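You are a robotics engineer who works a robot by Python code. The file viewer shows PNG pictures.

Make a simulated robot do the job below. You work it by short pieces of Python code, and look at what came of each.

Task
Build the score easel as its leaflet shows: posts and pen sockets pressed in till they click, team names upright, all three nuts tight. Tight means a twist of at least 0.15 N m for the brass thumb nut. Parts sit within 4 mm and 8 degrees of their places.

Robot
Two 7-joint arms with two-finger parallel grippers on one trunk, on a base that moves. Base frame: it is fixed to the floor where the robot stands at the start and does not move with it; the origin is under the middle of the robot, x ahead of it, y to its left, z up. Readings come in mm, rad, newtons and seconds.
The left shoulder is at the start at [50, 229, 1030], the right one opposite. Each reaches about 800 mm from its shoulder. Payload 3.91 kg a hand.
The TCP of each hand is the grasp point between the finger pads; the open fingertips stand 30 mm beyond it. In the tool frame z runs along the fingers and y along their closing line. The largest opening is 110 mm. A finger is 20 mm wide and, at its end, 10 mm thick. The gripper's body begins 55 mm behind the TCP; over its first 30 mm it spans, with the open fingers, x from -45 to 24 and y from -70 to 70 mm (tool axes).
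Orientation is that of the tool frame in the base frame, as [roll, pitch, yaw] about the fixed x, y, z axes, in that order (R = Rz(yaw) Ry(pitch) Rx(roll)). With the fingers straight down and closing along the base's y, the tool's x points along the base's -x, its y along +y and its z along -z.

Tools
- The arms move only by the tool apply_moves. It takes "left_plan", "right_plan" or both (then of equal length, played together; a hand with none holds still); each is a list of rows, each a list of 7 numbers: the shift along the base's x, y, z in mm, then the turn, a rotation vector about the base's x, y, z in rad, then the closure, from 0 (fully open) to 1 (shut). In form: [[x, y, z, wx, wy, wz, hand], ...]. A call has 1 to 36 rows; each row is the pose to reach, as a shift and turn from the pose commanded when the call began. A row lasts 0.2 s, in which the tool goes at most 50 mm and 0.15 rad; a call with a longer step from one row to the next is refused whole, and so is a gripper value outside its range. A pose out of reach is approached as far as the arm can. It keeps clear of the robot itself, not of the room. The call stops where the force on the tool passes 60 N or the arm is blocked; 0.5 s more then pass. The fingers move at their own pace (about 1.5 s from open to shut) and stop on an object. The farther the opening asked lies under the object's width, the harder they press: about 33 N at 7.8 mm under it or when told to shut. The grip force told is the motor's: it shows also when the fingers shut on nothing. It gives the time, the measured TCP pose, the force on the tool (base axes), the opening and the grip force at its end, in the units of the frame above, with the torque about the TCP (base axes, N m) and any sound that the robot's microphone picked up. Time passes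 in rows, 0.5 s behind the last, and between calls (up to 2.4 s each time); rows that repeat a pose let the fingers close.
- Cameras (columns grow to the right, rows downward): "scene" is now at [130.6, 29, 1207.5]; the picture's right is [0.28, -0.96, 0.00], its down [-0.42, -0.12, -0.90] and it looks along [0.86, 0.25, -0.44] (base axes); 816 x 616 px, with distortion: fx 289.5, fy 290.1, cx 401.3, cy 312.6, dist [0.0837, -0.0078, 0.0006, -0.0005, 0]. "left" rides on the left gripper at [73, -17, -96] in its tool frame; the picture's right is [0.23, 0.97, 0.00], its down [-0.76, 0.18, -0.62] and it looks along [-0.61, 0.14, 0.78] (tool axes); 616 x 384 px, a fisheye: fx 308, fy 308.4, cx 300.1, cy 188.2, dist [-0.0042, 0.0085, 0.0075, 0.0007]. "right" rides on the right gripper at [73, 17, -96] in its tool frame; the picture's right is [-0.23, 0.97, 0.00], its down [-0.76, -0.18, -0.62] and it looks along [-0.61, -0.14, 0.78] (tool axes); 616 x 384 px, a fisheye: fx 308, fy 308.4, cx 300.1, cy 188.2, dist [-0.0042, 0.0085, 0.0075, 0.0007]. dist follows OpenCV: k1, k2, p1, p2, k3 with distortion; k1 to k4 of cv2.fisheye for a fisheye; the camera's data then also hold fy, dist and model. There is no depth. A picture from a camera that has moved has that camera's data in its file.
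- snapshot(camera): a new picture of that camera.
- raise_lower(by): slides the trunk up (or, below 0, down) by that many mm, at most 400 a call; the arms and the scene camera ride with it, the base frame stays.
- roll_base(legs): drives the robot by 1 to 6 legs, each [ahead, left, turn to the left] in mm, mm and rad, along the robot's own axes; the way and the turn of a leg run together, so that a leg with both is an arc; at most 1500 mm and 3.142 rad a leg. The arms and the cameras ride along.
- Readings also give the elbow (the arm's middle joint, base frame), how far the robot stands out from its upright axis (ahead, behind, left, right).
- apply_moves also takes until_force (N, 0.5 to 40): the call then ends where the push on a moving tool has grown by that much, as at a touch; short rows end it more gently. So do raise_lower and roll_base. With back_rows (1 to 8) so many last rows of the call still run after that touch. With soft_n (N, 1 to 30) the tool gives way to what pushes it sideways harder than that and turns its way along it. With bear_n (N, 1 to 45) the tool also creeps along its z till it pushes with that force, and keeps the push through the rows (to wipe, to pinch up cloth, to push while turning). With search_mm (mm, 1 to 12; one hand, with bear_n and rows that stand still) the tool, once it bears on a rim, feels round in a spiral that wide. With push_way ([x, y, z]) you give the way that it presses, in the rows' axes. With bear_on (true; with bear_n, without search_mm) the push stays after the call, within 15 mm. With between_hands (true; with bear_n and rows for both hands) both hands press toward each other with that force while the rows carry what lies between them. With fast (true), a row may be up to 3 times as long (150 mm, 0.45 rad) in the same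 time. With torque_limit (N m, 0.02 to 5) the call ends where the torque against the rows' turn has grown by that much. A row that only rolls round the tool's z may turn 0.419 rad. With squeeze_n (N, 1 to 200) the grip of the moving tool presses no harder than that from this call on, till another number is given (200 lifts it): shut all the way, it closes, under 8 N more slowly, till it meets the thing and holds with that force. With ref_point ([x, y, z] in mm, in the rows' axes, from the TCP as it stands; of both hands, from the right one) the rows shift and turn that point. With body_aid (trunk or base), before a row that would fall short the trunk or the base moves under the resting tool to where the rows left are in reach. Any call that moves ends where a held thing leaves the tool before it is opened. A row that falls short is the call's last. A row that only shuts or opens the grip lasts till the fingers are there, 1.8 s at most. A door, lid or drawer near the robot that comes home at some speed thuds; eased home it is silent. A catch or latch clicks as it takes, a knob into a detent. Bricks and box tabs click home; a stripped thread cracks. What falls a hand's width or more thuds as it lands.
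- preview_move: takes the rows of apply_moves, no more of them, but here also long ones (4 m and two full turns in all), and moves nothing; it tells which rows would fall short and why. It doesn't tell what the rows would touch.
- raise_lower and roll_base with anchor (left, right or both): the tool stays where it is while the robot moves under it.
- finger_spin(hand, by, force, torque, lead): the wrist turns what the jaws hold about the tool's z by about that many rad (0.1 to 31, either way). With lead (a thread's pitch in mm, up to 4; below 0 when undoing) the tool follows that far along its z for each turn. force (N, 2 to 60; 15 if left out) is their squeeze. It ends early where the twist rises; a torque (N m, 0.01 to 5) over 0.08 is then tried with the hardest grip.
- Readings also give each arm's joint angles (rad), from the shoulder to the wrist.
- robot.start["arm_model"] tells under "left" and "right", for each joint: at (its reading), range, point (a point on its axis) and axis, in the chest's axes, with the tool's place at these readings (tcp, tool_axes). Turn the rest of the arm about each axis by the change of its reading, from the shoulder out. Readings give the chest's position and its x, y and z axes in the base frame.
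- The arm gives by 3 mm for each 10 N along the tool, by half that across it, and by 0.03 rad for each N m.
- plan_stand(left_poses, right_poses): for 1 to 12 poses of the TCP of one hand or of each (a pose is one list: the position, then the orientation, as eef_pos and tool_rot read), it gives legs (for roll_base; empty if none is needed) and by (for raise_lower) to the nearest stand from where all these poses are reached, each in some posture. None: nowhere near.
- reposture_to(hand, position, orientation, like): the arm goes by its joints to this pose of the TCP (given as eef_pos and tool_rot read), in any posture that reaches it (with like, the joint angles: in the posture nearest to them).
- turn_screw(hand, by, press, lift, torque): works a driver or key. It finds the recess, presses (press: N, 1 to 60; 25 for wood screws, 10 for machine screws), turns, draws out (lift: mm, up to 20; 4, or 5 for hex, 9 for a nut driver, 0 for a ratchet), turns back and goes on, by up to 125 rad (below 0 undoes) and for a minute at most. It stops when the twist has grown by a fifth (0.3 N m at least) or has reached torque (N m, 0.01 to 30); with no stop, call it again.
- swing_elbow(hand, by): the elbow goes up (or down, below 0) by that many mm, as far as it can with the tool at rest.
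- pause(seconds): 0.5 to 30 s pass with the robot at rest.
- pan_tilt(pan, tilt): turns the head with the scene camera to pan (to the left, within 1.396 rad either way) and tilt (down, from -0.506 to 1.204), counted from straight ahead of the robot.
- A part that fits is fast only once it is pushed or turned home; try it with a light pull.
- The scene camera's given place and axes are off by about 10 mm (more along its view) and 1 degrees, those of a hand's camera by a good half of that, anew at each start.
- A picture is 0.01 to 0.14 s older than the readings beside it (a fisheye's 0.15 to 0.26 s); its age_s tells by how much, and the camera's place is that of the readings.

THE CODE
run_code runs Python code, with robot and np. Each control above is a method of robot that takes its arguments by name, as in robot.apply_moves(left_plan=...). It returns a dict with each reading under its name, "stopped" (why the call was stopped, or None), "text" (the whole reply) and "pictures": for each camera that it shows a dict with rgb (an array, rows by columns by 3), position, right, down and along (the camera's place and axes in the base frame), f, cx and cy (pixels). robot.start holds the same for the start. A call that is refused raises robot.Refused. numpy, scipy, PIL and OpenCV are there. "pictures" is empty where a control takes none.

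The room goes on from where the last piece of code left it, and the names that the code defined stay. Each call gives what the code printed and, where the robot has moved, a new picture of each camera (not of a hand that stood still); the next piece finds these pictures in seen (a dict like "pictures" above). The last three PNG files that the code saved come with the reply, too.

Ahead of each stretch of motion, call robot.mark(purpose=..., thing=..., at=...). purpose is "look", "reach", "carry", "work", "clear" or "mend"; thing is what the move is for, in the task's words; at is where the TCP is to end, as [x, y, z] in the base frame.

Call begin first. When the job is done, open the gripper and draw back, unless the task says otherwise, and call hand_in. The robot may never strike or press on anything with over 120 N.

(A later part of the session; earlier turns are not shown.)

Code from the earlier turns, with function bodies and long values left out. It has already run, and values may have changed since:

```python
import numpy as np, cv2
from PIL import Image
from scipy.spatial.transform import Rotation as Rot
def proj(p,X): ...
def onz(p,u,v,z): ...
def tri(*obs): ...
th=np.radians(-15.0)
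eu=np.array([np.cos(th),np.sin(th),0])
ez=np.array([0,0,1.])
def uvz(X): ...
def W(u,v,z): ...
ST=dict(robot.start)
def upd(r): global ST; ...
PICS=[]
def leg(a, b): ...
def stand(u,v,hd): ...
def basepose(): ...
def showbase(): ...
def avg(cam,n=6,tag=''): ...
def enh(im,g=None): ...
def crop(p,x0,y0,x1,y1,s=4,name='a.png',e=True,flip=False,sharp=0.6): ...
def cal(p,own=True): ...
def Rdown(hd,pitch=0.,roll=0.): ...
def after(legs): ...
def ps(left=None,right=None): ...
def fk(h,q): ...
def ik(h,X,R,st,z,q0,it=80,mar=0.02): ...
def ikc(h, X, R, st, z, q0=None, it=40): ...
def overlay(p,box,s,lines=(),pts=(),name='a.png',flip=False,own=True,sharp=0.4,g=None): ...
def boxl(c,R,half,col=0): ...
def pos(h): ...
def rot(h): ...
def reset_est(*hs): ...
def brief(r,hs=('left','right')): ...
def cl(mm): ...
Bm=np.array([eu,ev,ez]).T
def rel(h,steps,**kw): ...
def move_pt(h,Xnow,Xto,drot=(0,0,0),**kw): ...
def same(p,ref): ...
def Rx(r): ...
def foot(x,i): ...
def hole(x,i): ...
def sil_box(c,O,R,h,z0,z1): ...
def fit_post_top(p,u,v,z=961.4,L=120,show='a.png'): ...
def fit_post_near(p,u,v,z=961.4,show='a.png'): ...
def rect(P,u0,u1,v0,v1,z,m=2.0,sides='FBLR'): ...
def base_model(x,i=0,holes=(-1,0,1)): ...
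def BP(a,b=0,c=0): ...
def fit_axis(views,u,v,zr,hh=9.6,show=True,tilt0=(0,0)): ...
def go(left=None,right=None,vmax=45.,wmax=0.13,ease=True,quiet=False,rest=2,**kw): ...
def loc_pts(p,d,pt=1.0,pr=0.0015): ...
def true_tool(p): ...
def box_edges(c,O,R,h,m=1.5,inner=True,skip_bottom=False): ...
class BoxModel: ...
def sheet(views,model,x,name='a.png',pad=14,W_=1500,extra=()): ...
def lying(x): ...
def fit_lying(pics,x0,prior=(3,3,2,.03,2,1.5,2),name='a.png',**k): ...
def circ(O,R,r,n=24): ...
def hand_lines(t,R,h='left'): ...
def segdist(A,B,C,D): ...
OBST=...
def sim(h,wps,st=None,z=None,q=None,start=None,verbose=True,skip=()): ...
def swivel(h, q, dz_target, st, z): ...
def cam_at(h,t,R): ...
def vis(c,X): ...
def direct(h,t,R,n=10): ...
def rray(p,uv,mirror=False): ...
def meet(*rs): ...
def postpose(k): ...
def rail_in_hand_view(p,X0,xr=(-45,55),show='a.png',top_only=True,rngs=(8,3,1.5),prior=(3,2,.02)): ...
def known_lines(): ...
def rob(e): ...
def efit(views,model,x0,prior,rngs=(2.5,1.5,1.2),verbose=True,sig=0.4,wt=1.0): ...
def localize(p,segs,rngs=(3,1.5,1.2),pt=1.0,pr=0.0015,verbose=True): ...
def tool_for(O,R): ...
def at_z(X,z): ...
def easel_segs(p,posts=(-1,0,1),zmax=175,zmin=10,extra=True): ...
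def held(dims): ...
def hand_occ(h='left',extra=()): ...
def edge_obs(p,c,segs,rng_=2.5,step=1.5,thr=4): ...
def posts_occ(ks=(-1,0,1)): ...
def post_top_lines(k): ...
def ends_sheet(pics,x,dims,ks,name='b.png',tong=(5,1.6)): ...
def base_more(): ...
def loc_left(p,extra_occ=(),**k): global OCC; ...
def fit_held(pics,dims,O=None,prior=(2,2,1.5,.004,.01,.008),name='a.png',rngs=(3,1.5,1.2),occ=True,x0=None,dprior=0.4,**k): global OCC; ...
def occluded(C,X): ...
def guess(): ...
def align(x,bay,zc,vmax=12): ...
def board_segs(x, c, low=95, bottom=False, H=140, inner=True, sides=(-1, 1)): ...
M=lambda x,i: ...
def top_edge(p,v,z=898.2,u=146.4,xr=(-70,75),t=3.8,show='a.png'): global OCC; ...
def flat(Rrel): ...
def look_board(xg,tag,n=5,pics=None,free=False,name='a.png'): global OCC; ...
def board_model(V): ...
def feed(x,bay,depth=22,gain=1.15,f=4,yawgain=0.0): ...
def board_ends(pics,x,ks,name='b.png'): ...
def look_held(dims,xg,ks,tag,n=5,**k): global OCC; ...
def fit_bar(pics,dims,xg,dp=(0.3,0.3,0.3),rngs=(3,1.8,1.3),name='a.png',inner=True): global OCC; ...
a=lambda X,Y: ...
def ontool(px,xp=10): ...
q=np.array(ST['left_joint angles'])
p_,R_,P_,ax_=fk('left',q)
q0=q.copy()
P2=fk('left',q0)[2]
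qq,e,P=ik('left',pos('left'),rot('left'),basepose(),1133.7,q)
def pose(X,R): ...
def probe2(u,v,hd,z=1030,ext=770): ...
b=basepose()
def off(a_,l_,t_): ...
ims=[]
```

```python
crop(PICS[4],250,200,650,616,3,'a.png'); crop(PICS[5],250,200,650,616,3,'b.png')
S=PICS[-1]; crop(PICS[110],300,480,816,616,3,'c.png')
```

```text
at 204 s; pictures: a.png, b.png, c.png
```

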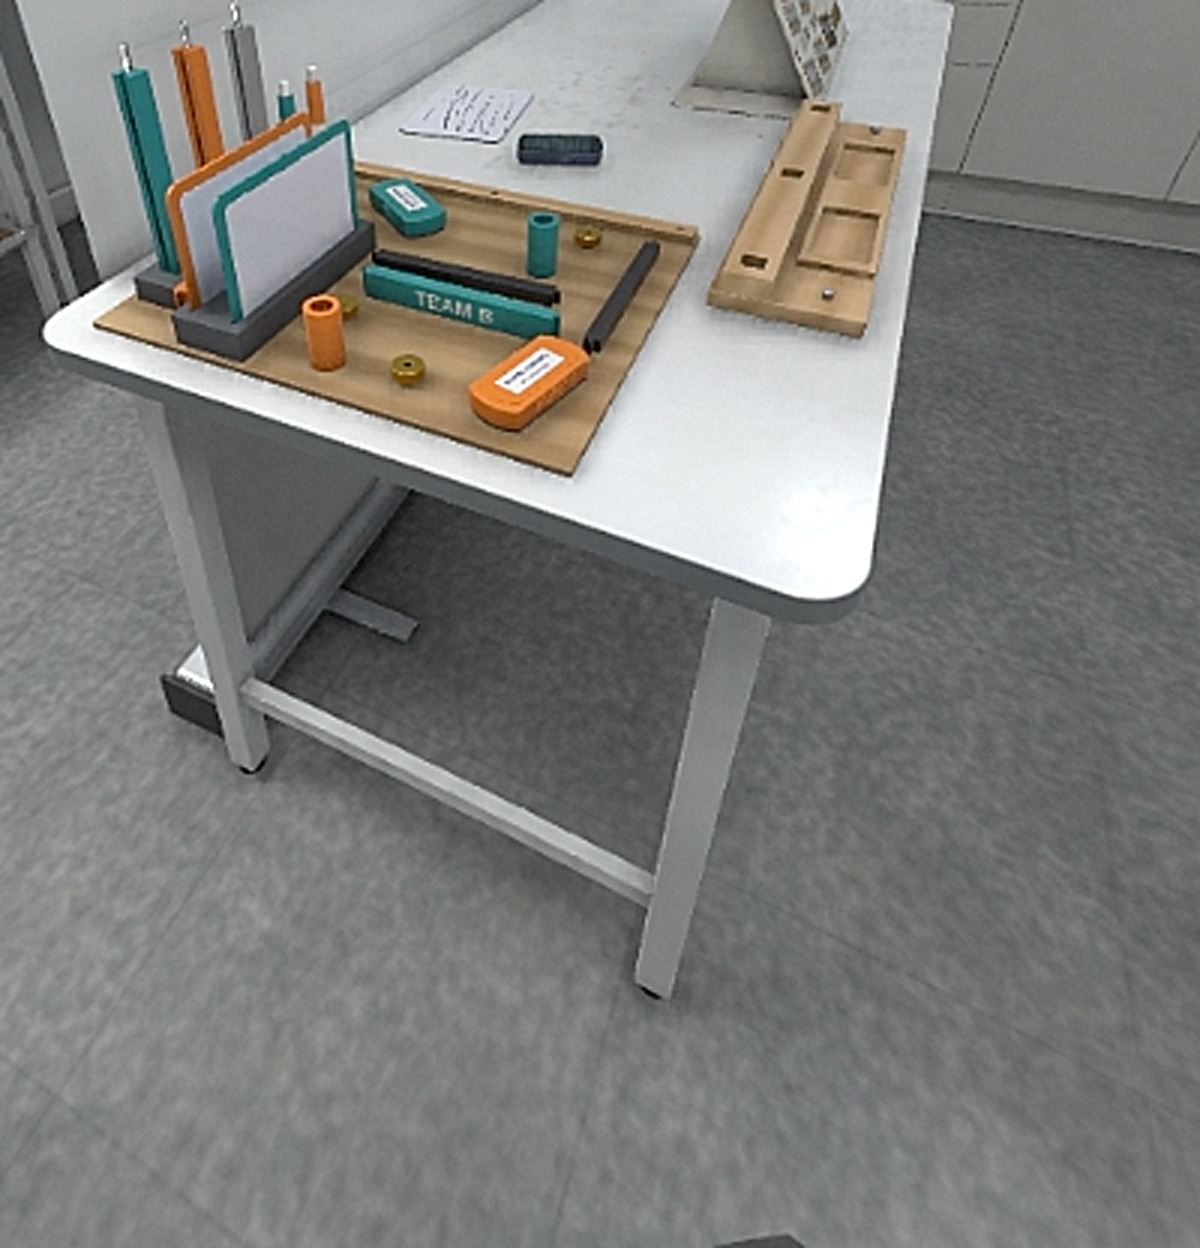

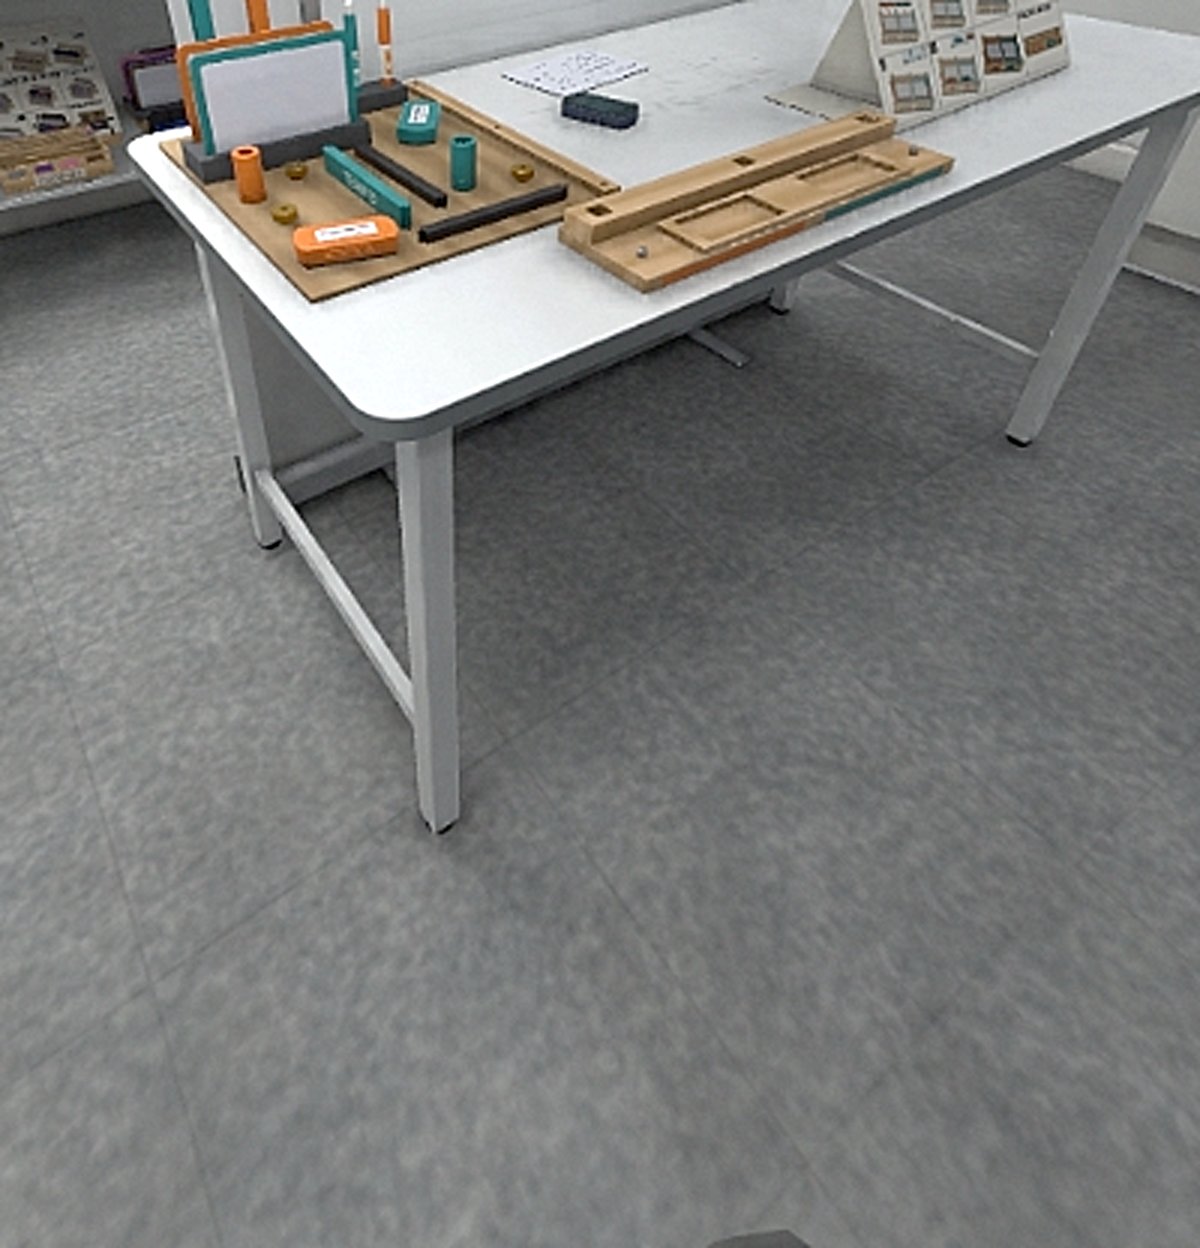

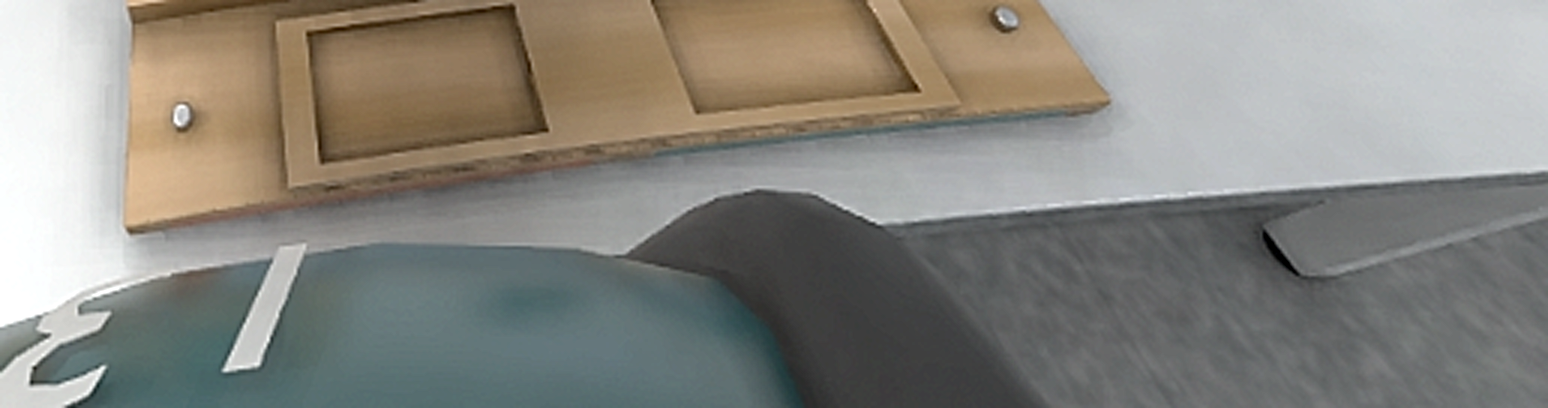

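```python
f=lambda X,Y:(250+(X+.5)/3-.5,200+(Y+.5)/3-.5); c4,c5=cal(PICS[4]),cal(PICS[5])
print('foot',uvz(tri((c4,*f(655,993)),(c5,*f(441,828)))[0]),'far',uvz(tri((c4,*f(252,768)),(c5,*f(268,543)))[0]))
print([uvz(onz(c4,*f(*p),751))[:2].round().tolist() for p in[(45,335),(400,463),(790,592),(850,592),(872,540),(915,250)]])
print('tray',[uvz(onz(c4,*f(*p),755.7))[:2].round().tolist() for p in[(95,322),(570,470)]])
OBST.pop('boards',None); OBST.pop('boards2',None)
OBST['easel']=(W(326,143,965),W(742,143,965),12); OBST['easel2']=(W(326,143,900),W(742,143,900),8); OBST['easel3']=(W(326,143,840),W(742,143,840),8)
OBST['tpen']=(W(300,624,780),W(300,624,888),8); OBST['open']=(W(350,624,780),W(350,624,888),8); OBST['osock']=(W(69,435,760),W(69,435,800),14)
for s in [(-245,-75,-26),(-260,-60,-10),(-270,-40,10),(-280,0,20),(-290,40,30)]:
    print(s,[ (lambda r_:None if r_ is None else (round(r_[0],2),r_[1],r_[2].round(2).tolist()))(ikc('left',W(u,592,z),Rdown(0),stand(*s),1133.7,q0=np.array(ST['left_joint angles']))) for u,z in((65,797),(-25,797))])
```

```text
foot [ 70.44  73.68 -22.51] far [ 61.9  639.01   5.24]
[[3.0, 688.0], [-8.0, 323.0], [-3.0, 52.0], [13.0, 21.0], [63.0, 13.0], [484.0, 13.0]]
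tray [[32.0, 658.0], [34.0, 207.0]]
(-245, -75, -26) [(np.float64(0.41), 3, [1.23, 2.09, -2.16, 1.17, 2.2, -0.88, -0.75]), (np.float64(0.31), 2, [1.18, 2.26, -2.25, 1.3, 2.28, -0.77, -0.91])]
(-260, -60, -10) [(np.float64(0.8), 2, [0.83, 1.76, -1.58, 1.26, 1.99, -0.93, -0.47]), (np.float64(0.61), 2, [0.8, 1.96, -1.75, 1.46, 2.11, -0.75, -0.59])]
(-270, -40, 10) [(np.float64(0.8), 6, [1.23, 1.24, -1.59, 1.14, 1.62, -1.21, -0.28]), (np.float64(0.88), 6, [0.89, 1.51, -1.33, 1.44, 1.59, -1.13, -0.26])]
(-280, 0, 20) [(np.float64(0.76), 6, [1.32, 0.94, -1.65, 1.1, 1.57, -1.25, -0.18]), (np.float64(0.79), 6, [1.23, 1.23, -1.6, 1.45, 1.5, -1.22, -0.11])]
(-290, 40, 30) [(np.float64(0.75), 6, [1.37, 0.6, -1.72, 0.97, 1.58, -1.26, -0.14]), (np.float64(0.76), 6, [1.33, 0.92, -1.68, 1.4, 1.47, -1.25, -0.02])]
at 204 s; pictures: none, as the robot has not moved
```

```python
p0=pos('left'); R0=rot('left')
wps=[(at_z(p0,1062),R0),(W(40,400,1040),Rdown(59))]
q=sim('left',wps)
robot.mark(purpose='clear',thing='TEAM B name strip',at=[float(a) for a in at_z(p0,1062)])
rel('left',[((0,0,0),None,cl(32))],quiet=True)
go(left=[(at_z(p0,1062),R0,cl(32))],rest=0,quiet=True)
robot.mark(purpose='reach',thing='TEAM A name strip',at=[float(a) for a in W(40,400,1040)])
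r=go(left=[(W(40,400,1040),Rdown(59),cl(32))])
L31=avg('left',5,'L31'); S26=avg('scene',8,'S26')
crop(S26,470,340,700,480,6,'a.png')
```

```text
at [ 636.  145. 1062.] q [ 1.94 -0.07 -1.66  1.29  1.96 -1.57  0.24] elbow [ 340.  195. 1244.] err 0.000
  at [  40.  400. 1040.] q [ 2.11  1.46 -1.87  1.49  1.61 -1.82 -0.06] elbow [ -77.  133. 1156.] err 0.000
  margin (np.float64(0.19), 6) maxerr 0.000 {}
t 209.4 stopped: None
  left uvz [  41.66  397.42 1039.4 ] z [-0.001, -0.003, -1.0] y [-0.856, 0.517, -0.001] Fuvz [0.38 0.52 0.3 ] T [-0.02  0.    0.03] open 31.9 gf 0.1 
    q [2.009, 1.471, -1.752, 1.511, 1.599, -1.833, -0.045] elbow [ -78.  133. 1155.] chest 1133.9
  >> left joints allow a turn about the tool's z of: [2.967, -2.967]
  >> stops so far: 1
at 209 s; pictures: scene, left, a.png
```

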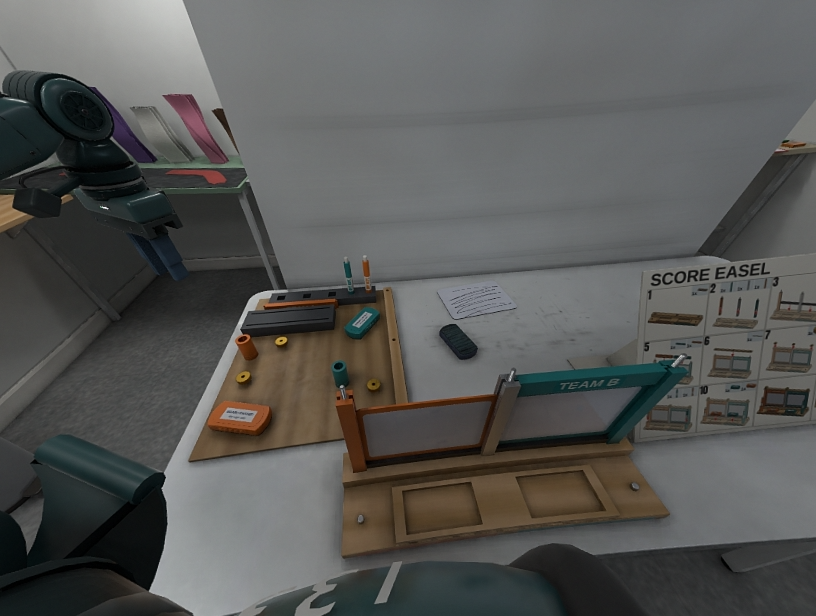

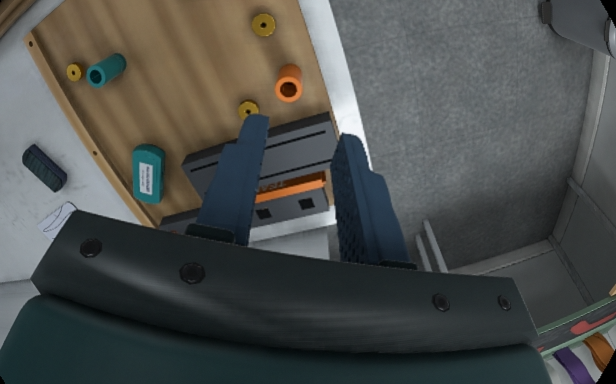

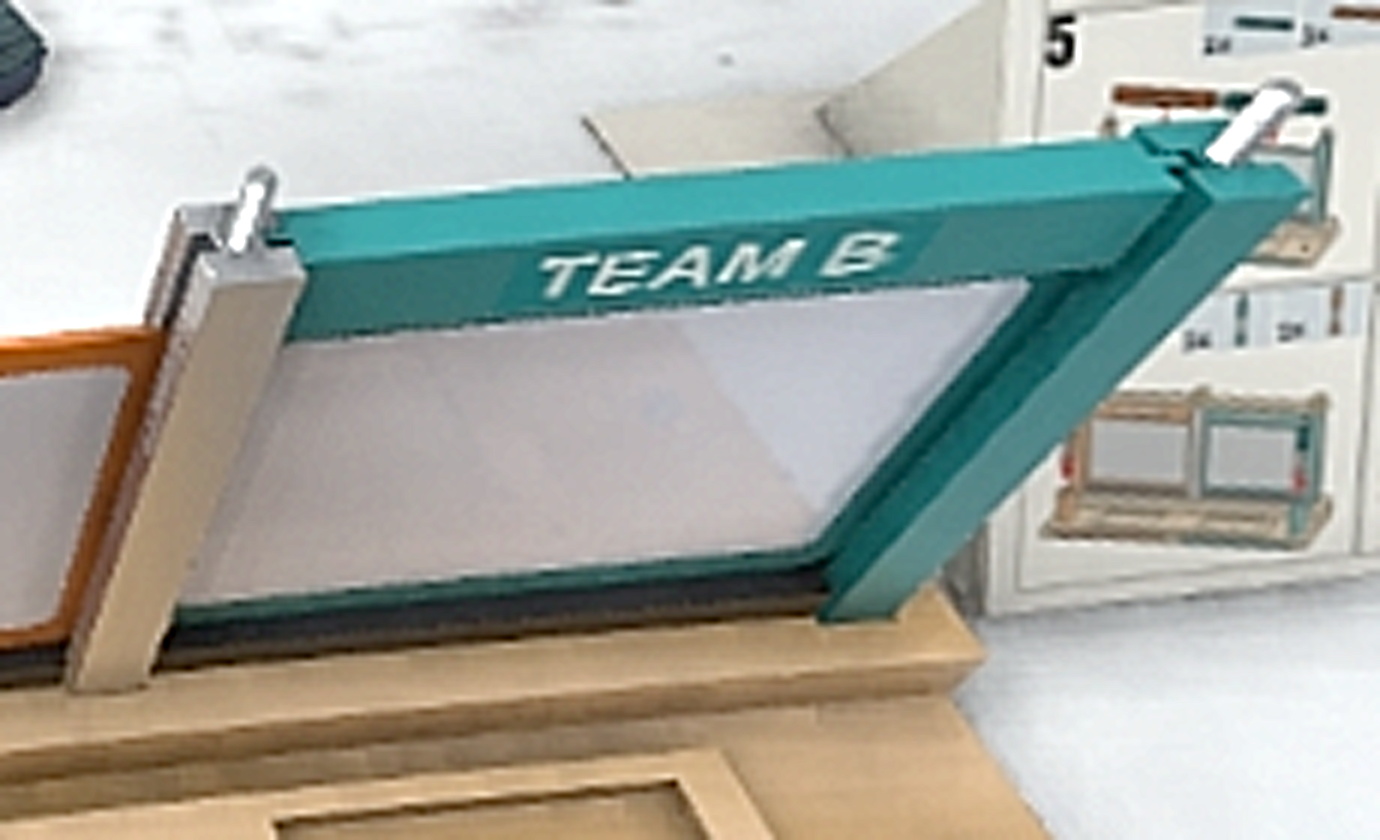

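```python
L31=avg('left',14,'L31'); crop(L31,235,150,350,230,12,'a.png',flip=True)
# rectified front face
c=cal(L31); us=np.arange(60,270,0.15); zs=np.arange(790,750,-0.15); U,Z=np.meshgrid(us,zs)
X=np.array([W(0,585,0)])+U.reshape(-1,1)*eu+Z.reshape(-1,1)*ez; uv=proj(c,X).reshape(*U.shape,2).astype(np.float32)
im=cv2.remap(enh(L31['rgb'],0.55),uv[...,0],uv[...,1],cv2.INTER_CUBIC)
c=cal(S26); uv=proj(c,X).reshape(*U.shape,2).astype(np.float32); im2=cv2.remap(enh(S26['rgb'],0.55),uv[...,0],uv[...,1],cv2.INTER_CUBIC)
Image.fromarray(np.vstack([im,im2])).save('b.png')
```

```text
at 209 s; pictures: a.png, b.png
```

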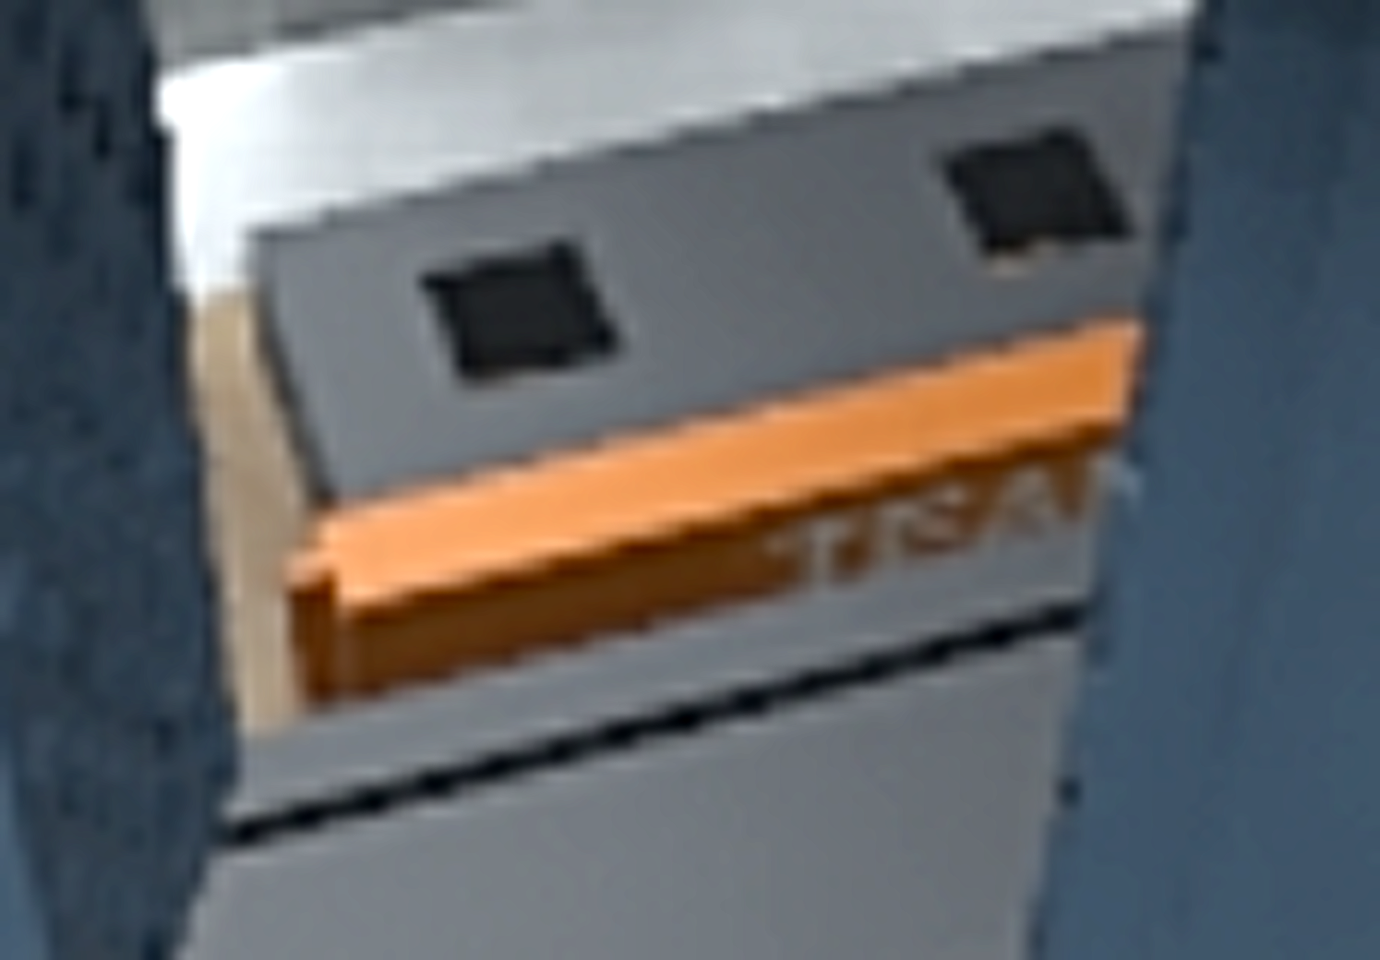

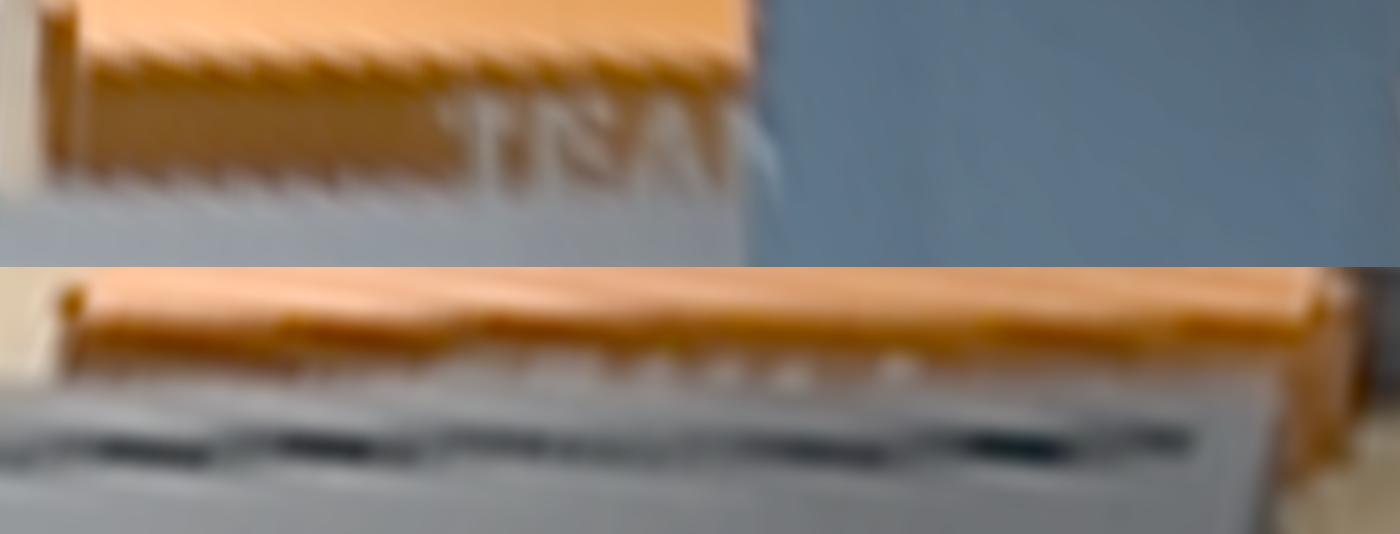

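```python
route=[(60,-335,45),(-205,-235,25),(-300,-20,5)]
def legs_for(route):
    a=basepose(); L=[]
    for s in route: b=stand(*s); L.append(leg(a,b)); a=b
    return L
def route_check(L):
    x,y,h=basepose(); out=[]; hl=pos('left'); hr=pos('right'); Rz=lambda t:np.array([[np.cos(t),-np.sin(t)],[np.sin(t),np.cos(t)]])
    rl=Rz(-h)@(hl[:2]-[x,y]); rr=Rz(-h)@(hr[:2]-[x,y])
    for a_,l_,t in L:
        for k in range(5):
            tt=t/5; V=np.eye(2) if abs(tt)<1e-6 else np.array([[np.sin(tt),-(1-np.cos(tt))],[1-np.cos(tt),np.sin(tt)]])/tt
            d=Rz(h)@V@[a_/5,l_/5]; x+=d[0]; y+=d[1]; h+=tt; B=uvz([x,y,0])[:2]
            print(B.round(),round(np.degrees(h-th)),'leg',round(np.linalg.norm(B-[58,60])),'L',uvz(np.r_[[x,y]+Rz(h)@rl,0])[:2].round(),'R',uvz(np.r_[[x,y]+Rz(h)@rr,0])[:2].round())
L=legs_for(route); print(L); route_check(L)
```

```text
[[-292.6713202266043, 160.49728491259535, -0.32840122440170105], [-160.53141877821946, 235.1047601545948, -0.34906585039886595], [-36.3008762898901, 233.4452495888879, -0.3490658503988659]]
[ 304. -228.] 60 leg 378 L [ 25. 381.] R [768. -76.]
[ 246. -260.] 56 leg 371 L [  7. 365.] R [ 719. -140.]
[ 185. -289.] 53 leg 372 L [-11. 351.] R [ 665. -200.]
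[ 123. -314.] 49 leg 380 L [-31. 338.] R [ 608. -256.]
[  60. -335.] 45 leg 395 L [-51. 325.] R [ 548. -309.]
[   4. -323.] 41 leg 386 L [-60. 344.] R [ 493. -331.]
[ -50. -306.] 37 leg 382 L [-68. 363.] R [ 436. -348.]
[-103. -286.] 33 leg 382 L [-75. 383.] R [ 379. -362.]
[-155. -262.] 29 leg 386 L [-80. 403.] R [ 321. -372.]
[-205. -235.] 25 leg 395 L [-84. 424.] R [ 262. -378.]
[-230. -195.] 21 leg 385 L [-63. 454.] R [ 226. -370.]
[-252. -153.] 17 leg 376 L [-40. 482.] R [ 191. -359.]
[-271. -110.] 13 leg 370 L [-15. 509.] R [ 156. -346.]
[-287.  -65.] 9 leg 367 L [ 11. 534.] R [ 123. -331.]
[-300.  -20.] 5 leg 367 L [ 39. 557.] R [  90. -314.]
at 209 s; pictures: none, as the robot has not moved
```

```python
def drive_route(route):
    r=upd(robot.roll_base(legs=legs_for(route))); reset_est(); brief(r); showbase(); return r
robot.mark(purpose='reach',thing='TEAM A name strip',at=[float(a) for a in W(39,557,1040)])
r=drive_route(route)
L32=avg('left',6,'L32'); S27=avg('scene',8,'S27')
```

```text
t 215.9 stopped: None
  left uvz [  31.39  552.45 1038.3 ] z [-0.006, 0.001, -1.0] y [-0.009, 1.0, 0.001] Fuvz [-0.1  -0.03 -0.5 ] T [-0.02 -0.01  0.  ] open 31.9 gf 0.1 
    q [2.009, 1.47, -1.754, 1.511, 1.599, -1.833, -0.044] elbow [-255.  516. 1152.] chest 1135.4
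  right uvz [  89.31 -318.64 1038.1 ] z [0.369, 0.893, -0.257] y [0.918, -0.393, -0.049] Fuvz [ 0.04 -0.92  0.9 ] T [ 0.01  0.   -0.01] open 110.0 gf 0.1 
    q [2.094, 1.918, -2.124, 2.056, -0.524, 0.937, -1.285] elbow [-275. -551. 1079.] chest 1135.4
  >> stops so far: 1
base (210.6, -100.1, -0.163) uv [-297.28  -28.  ] hd 5.66078793936758 chest [207.7, -96.0, 1135.4] out [434.0, 295.0, 601.0, 584.0]
at 216 s; pictures: scene, right, left
```

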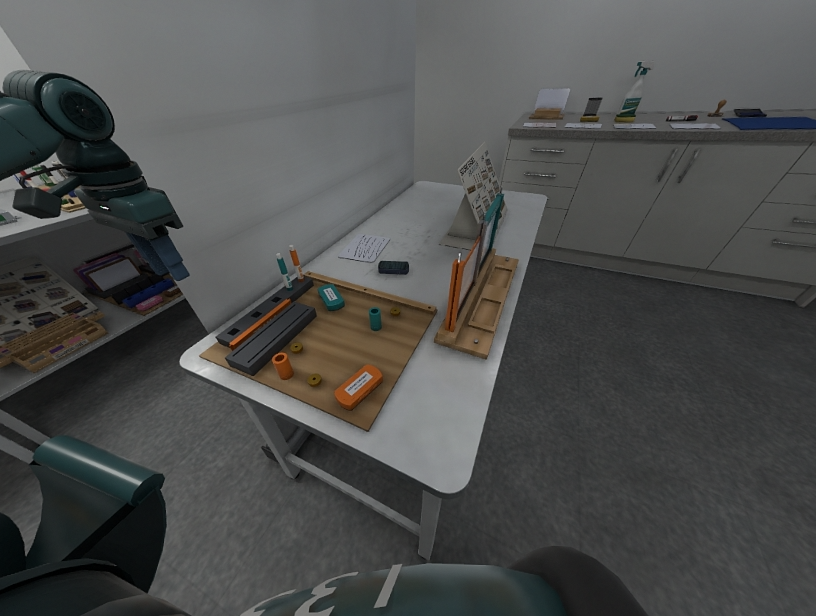

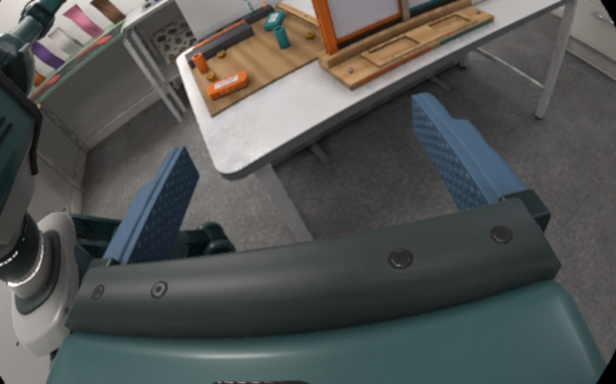

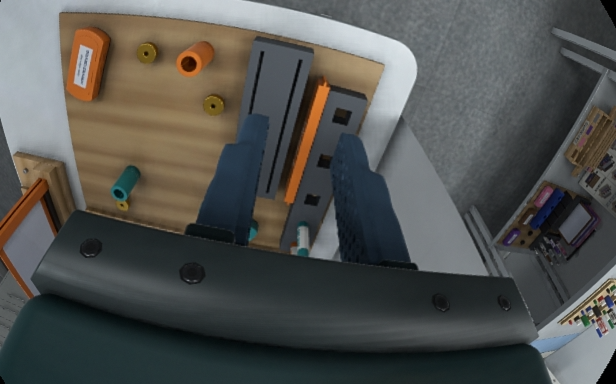

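```python
def chan_lines(x):
    # x: strip u0, v, yaw ; post rack u0, vfront, ztop ; board rack vback, ztop
    return boxl(*lying([x[0]+92.4,x[1],783.4,x[2],92.4,6.9,27.7]))+boxl(*lying([x[3]+148,x[4]+24.5,x[5],0,148,24.5,x[5]-755.7]),3)+boxl(*lying([146,x[6]-35,x[7],0,111,35,x[7]-755.7]),1)
xc=[71.2,591.8,0,76.3,600,780.5,571.5,782.5]
overlay(L32,(240,25,380,165),10,chan_lines(xc),name='a.png'); crop(L32,240,25,380,165,10,'b.png')
```

```text
at 216 s; pictures: a.png, b.png
```

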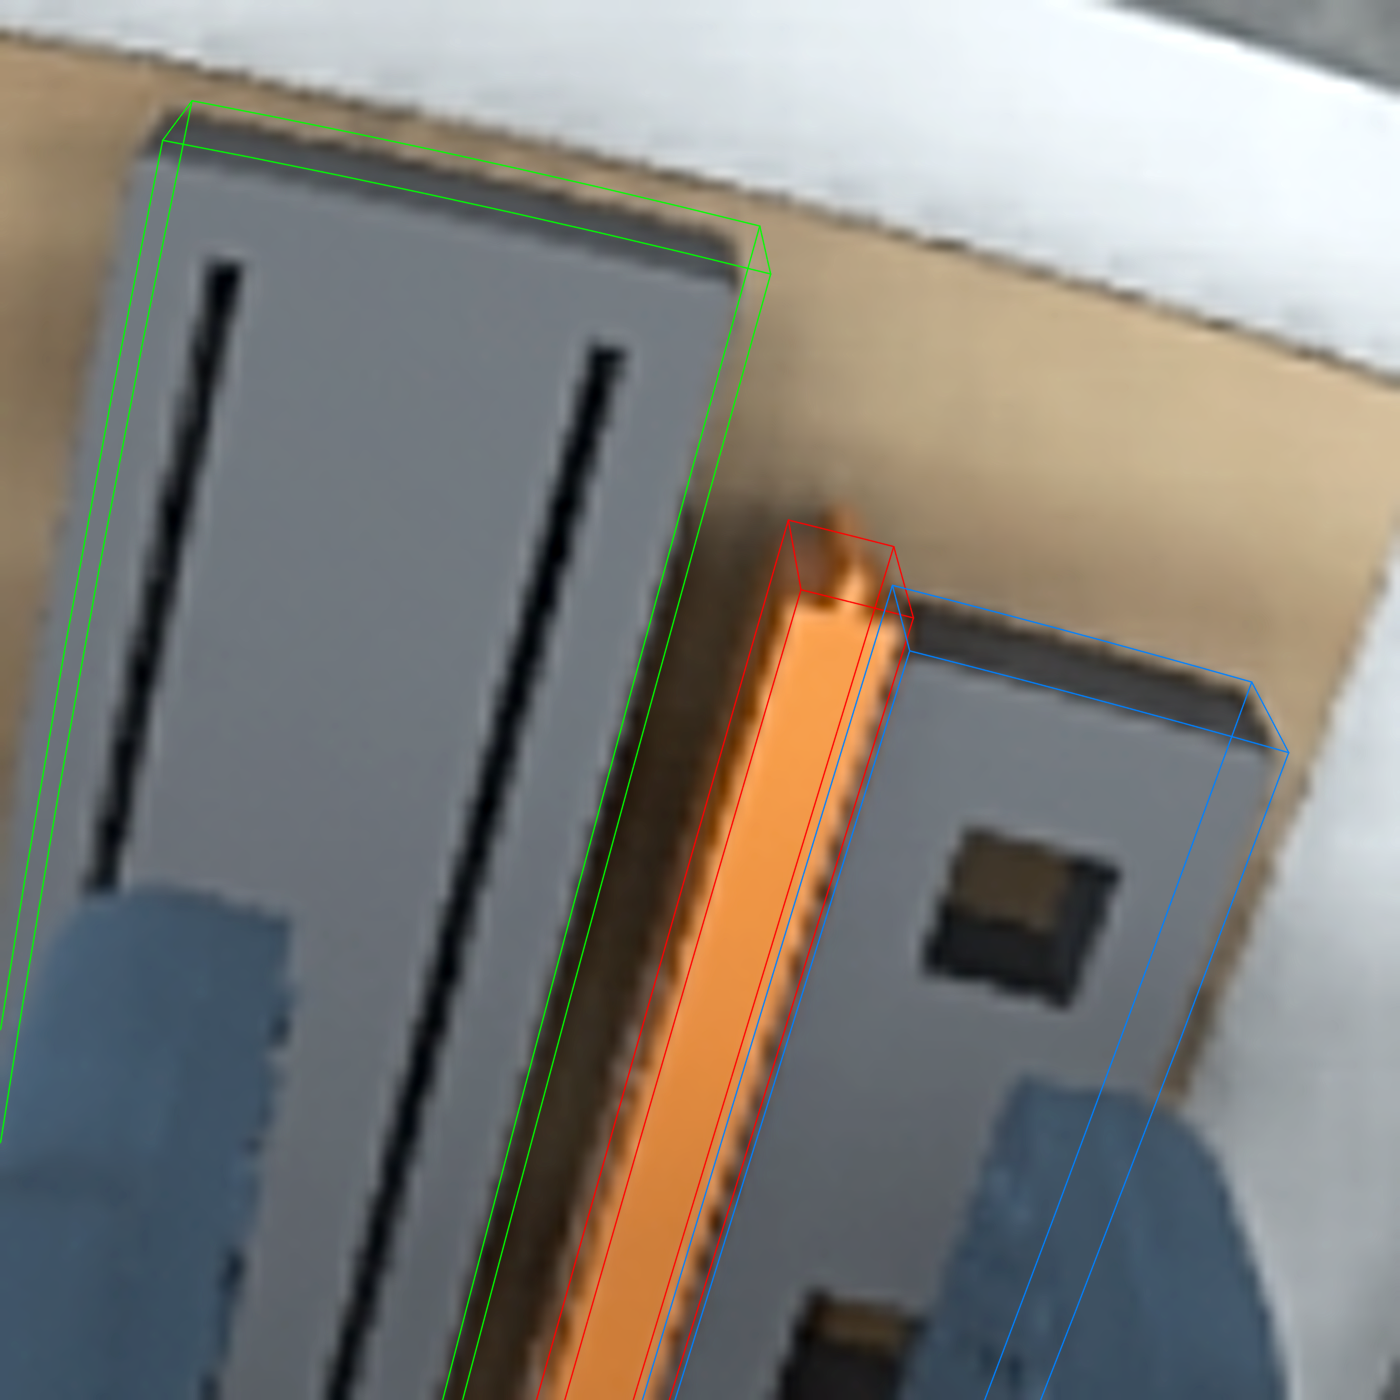

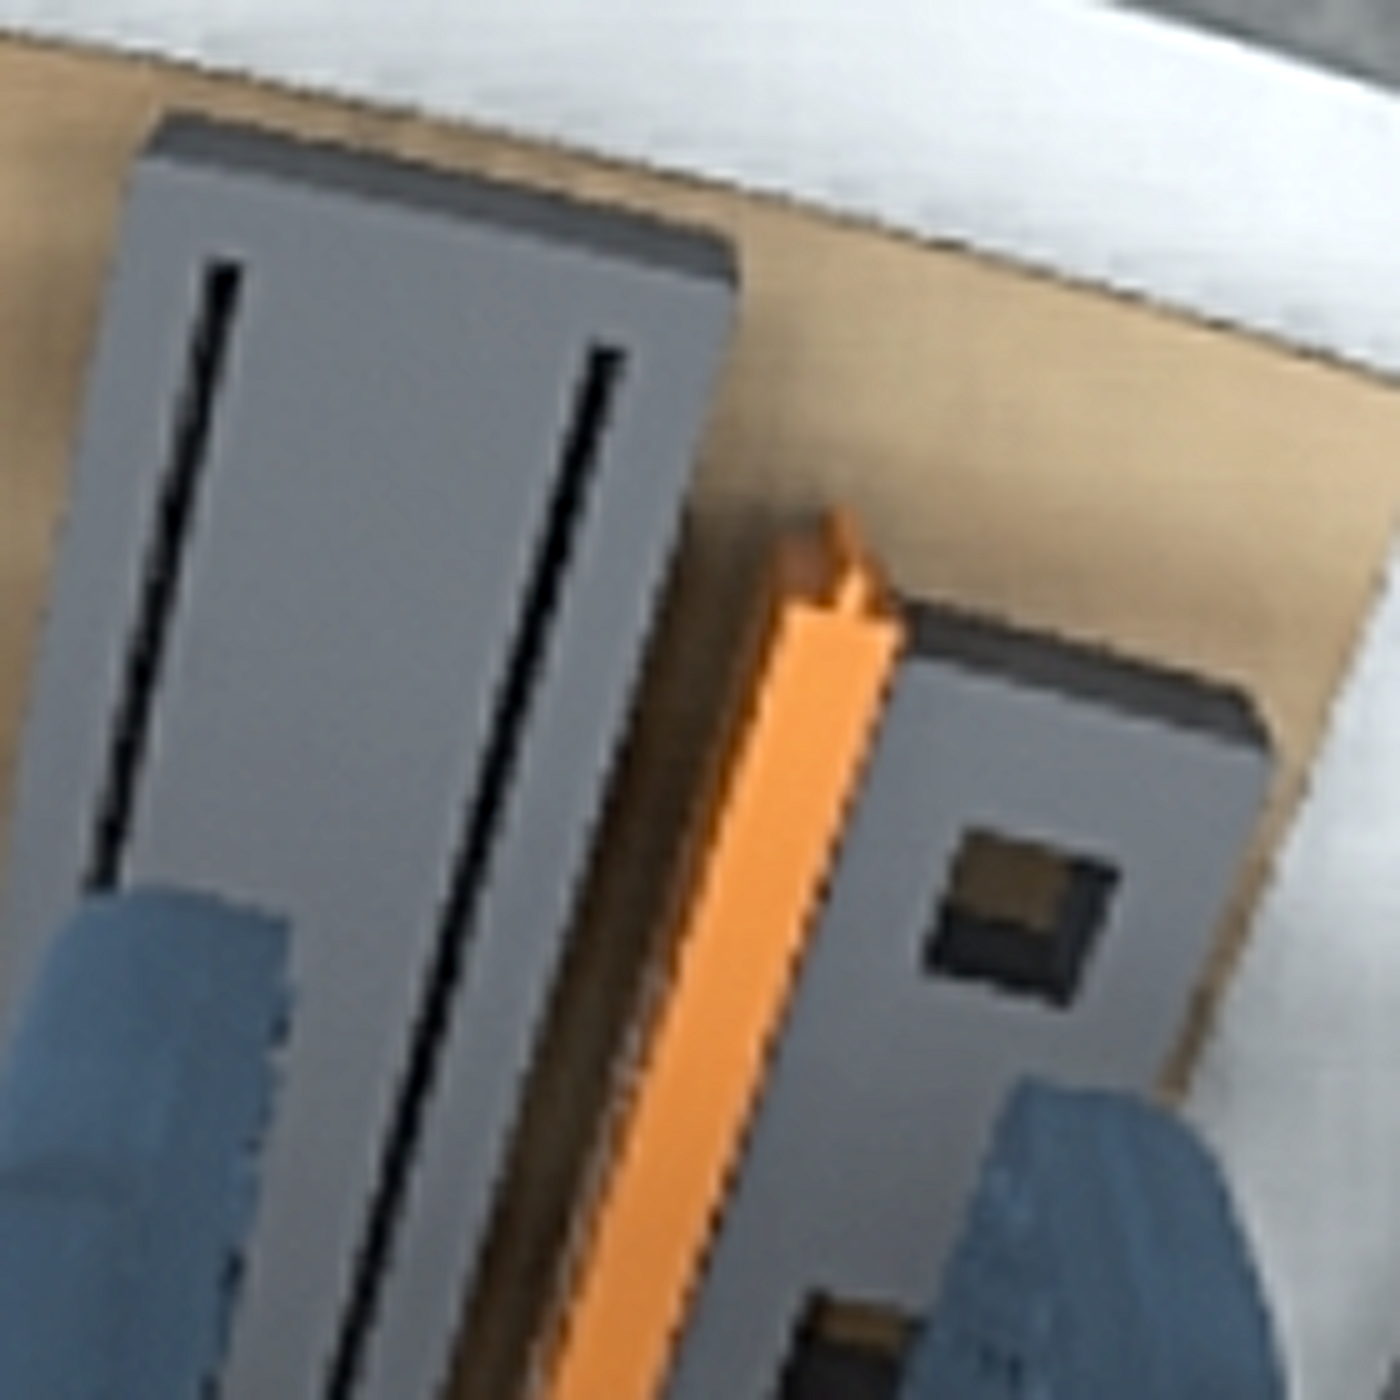

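```python
wps=[(W(62,590,880),Rdown(0)),(W(63,590,822),Rdown(0))]; sim('left',wps)
robot.mark(purpose='reach',thing='TEAM A name strip',at=[float(a) for a in W(65,590,796)])
r=go(left=[(W(62,590,880),Rdown(0),cl(19)),(W(63,590,822),)],vmax=40)
L33=avg('left',6,'L33'); t,R=true_tool(L33); print(uvz(t),Bm.T@R)
def fing_lines(p,op,dz=0):
    t,R=true_tool(p); out=[]
    for s in(-1,1): out+=boxl(t+R@[0,s*(op/2+5),15+dz],R,[10,5,15],4)
    return out
xc=[72,590.3,0,77,598.8,780.5,568.5,782.5]
overlay(L33,(180,0,440,260),5,chan_lines(xc)+fing_lines(L33,19),name='a.png'); crop(L33,180,0,440,260,5,'b.png')
```

```text
at [ 62. 590. 880.] q [ 1.7   1.37 -1.95  1.28  1.67 -1.33 -0.2 ] elbow [-220.  511. 1138.] err 0.000
  at [ 63. 590. 822.] q [ 1.57  1.31 -2.    1.21  1.73 -1.17 -0.23] elbow [-202.  508. 1127.] err 0.000
  margin (np.float64(0.25), 6) maxerr 0.000 {}
t 217.9 stopped: None
  left uvz [ 59.92 590.84 822.2 ] z [0.001, 0.002, -1.0] y [-0.0, 1.0, 0.002] Fuvz [ 0.34 -0.12 -0.1 ] T [0.04 0.04 0.02] open 18.9 gf 0.0 
    q [1.532, 1.316, -1.955, 1.218, 1.712, -1.173, -0.218] elbow [-208.  510. 1126.] chest 1136.4
  >> left joints allow a turn about the tool's z of: [2.793, -3.142]
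  >> stops so far: 1
[ 60.33 589.65 821.51] [[-1. -0. -0.]
 [-0.  1.  0.]
 [ 0.  0. -1.]]
at 218 s; pictures: scene, left, a.png, b.png
```

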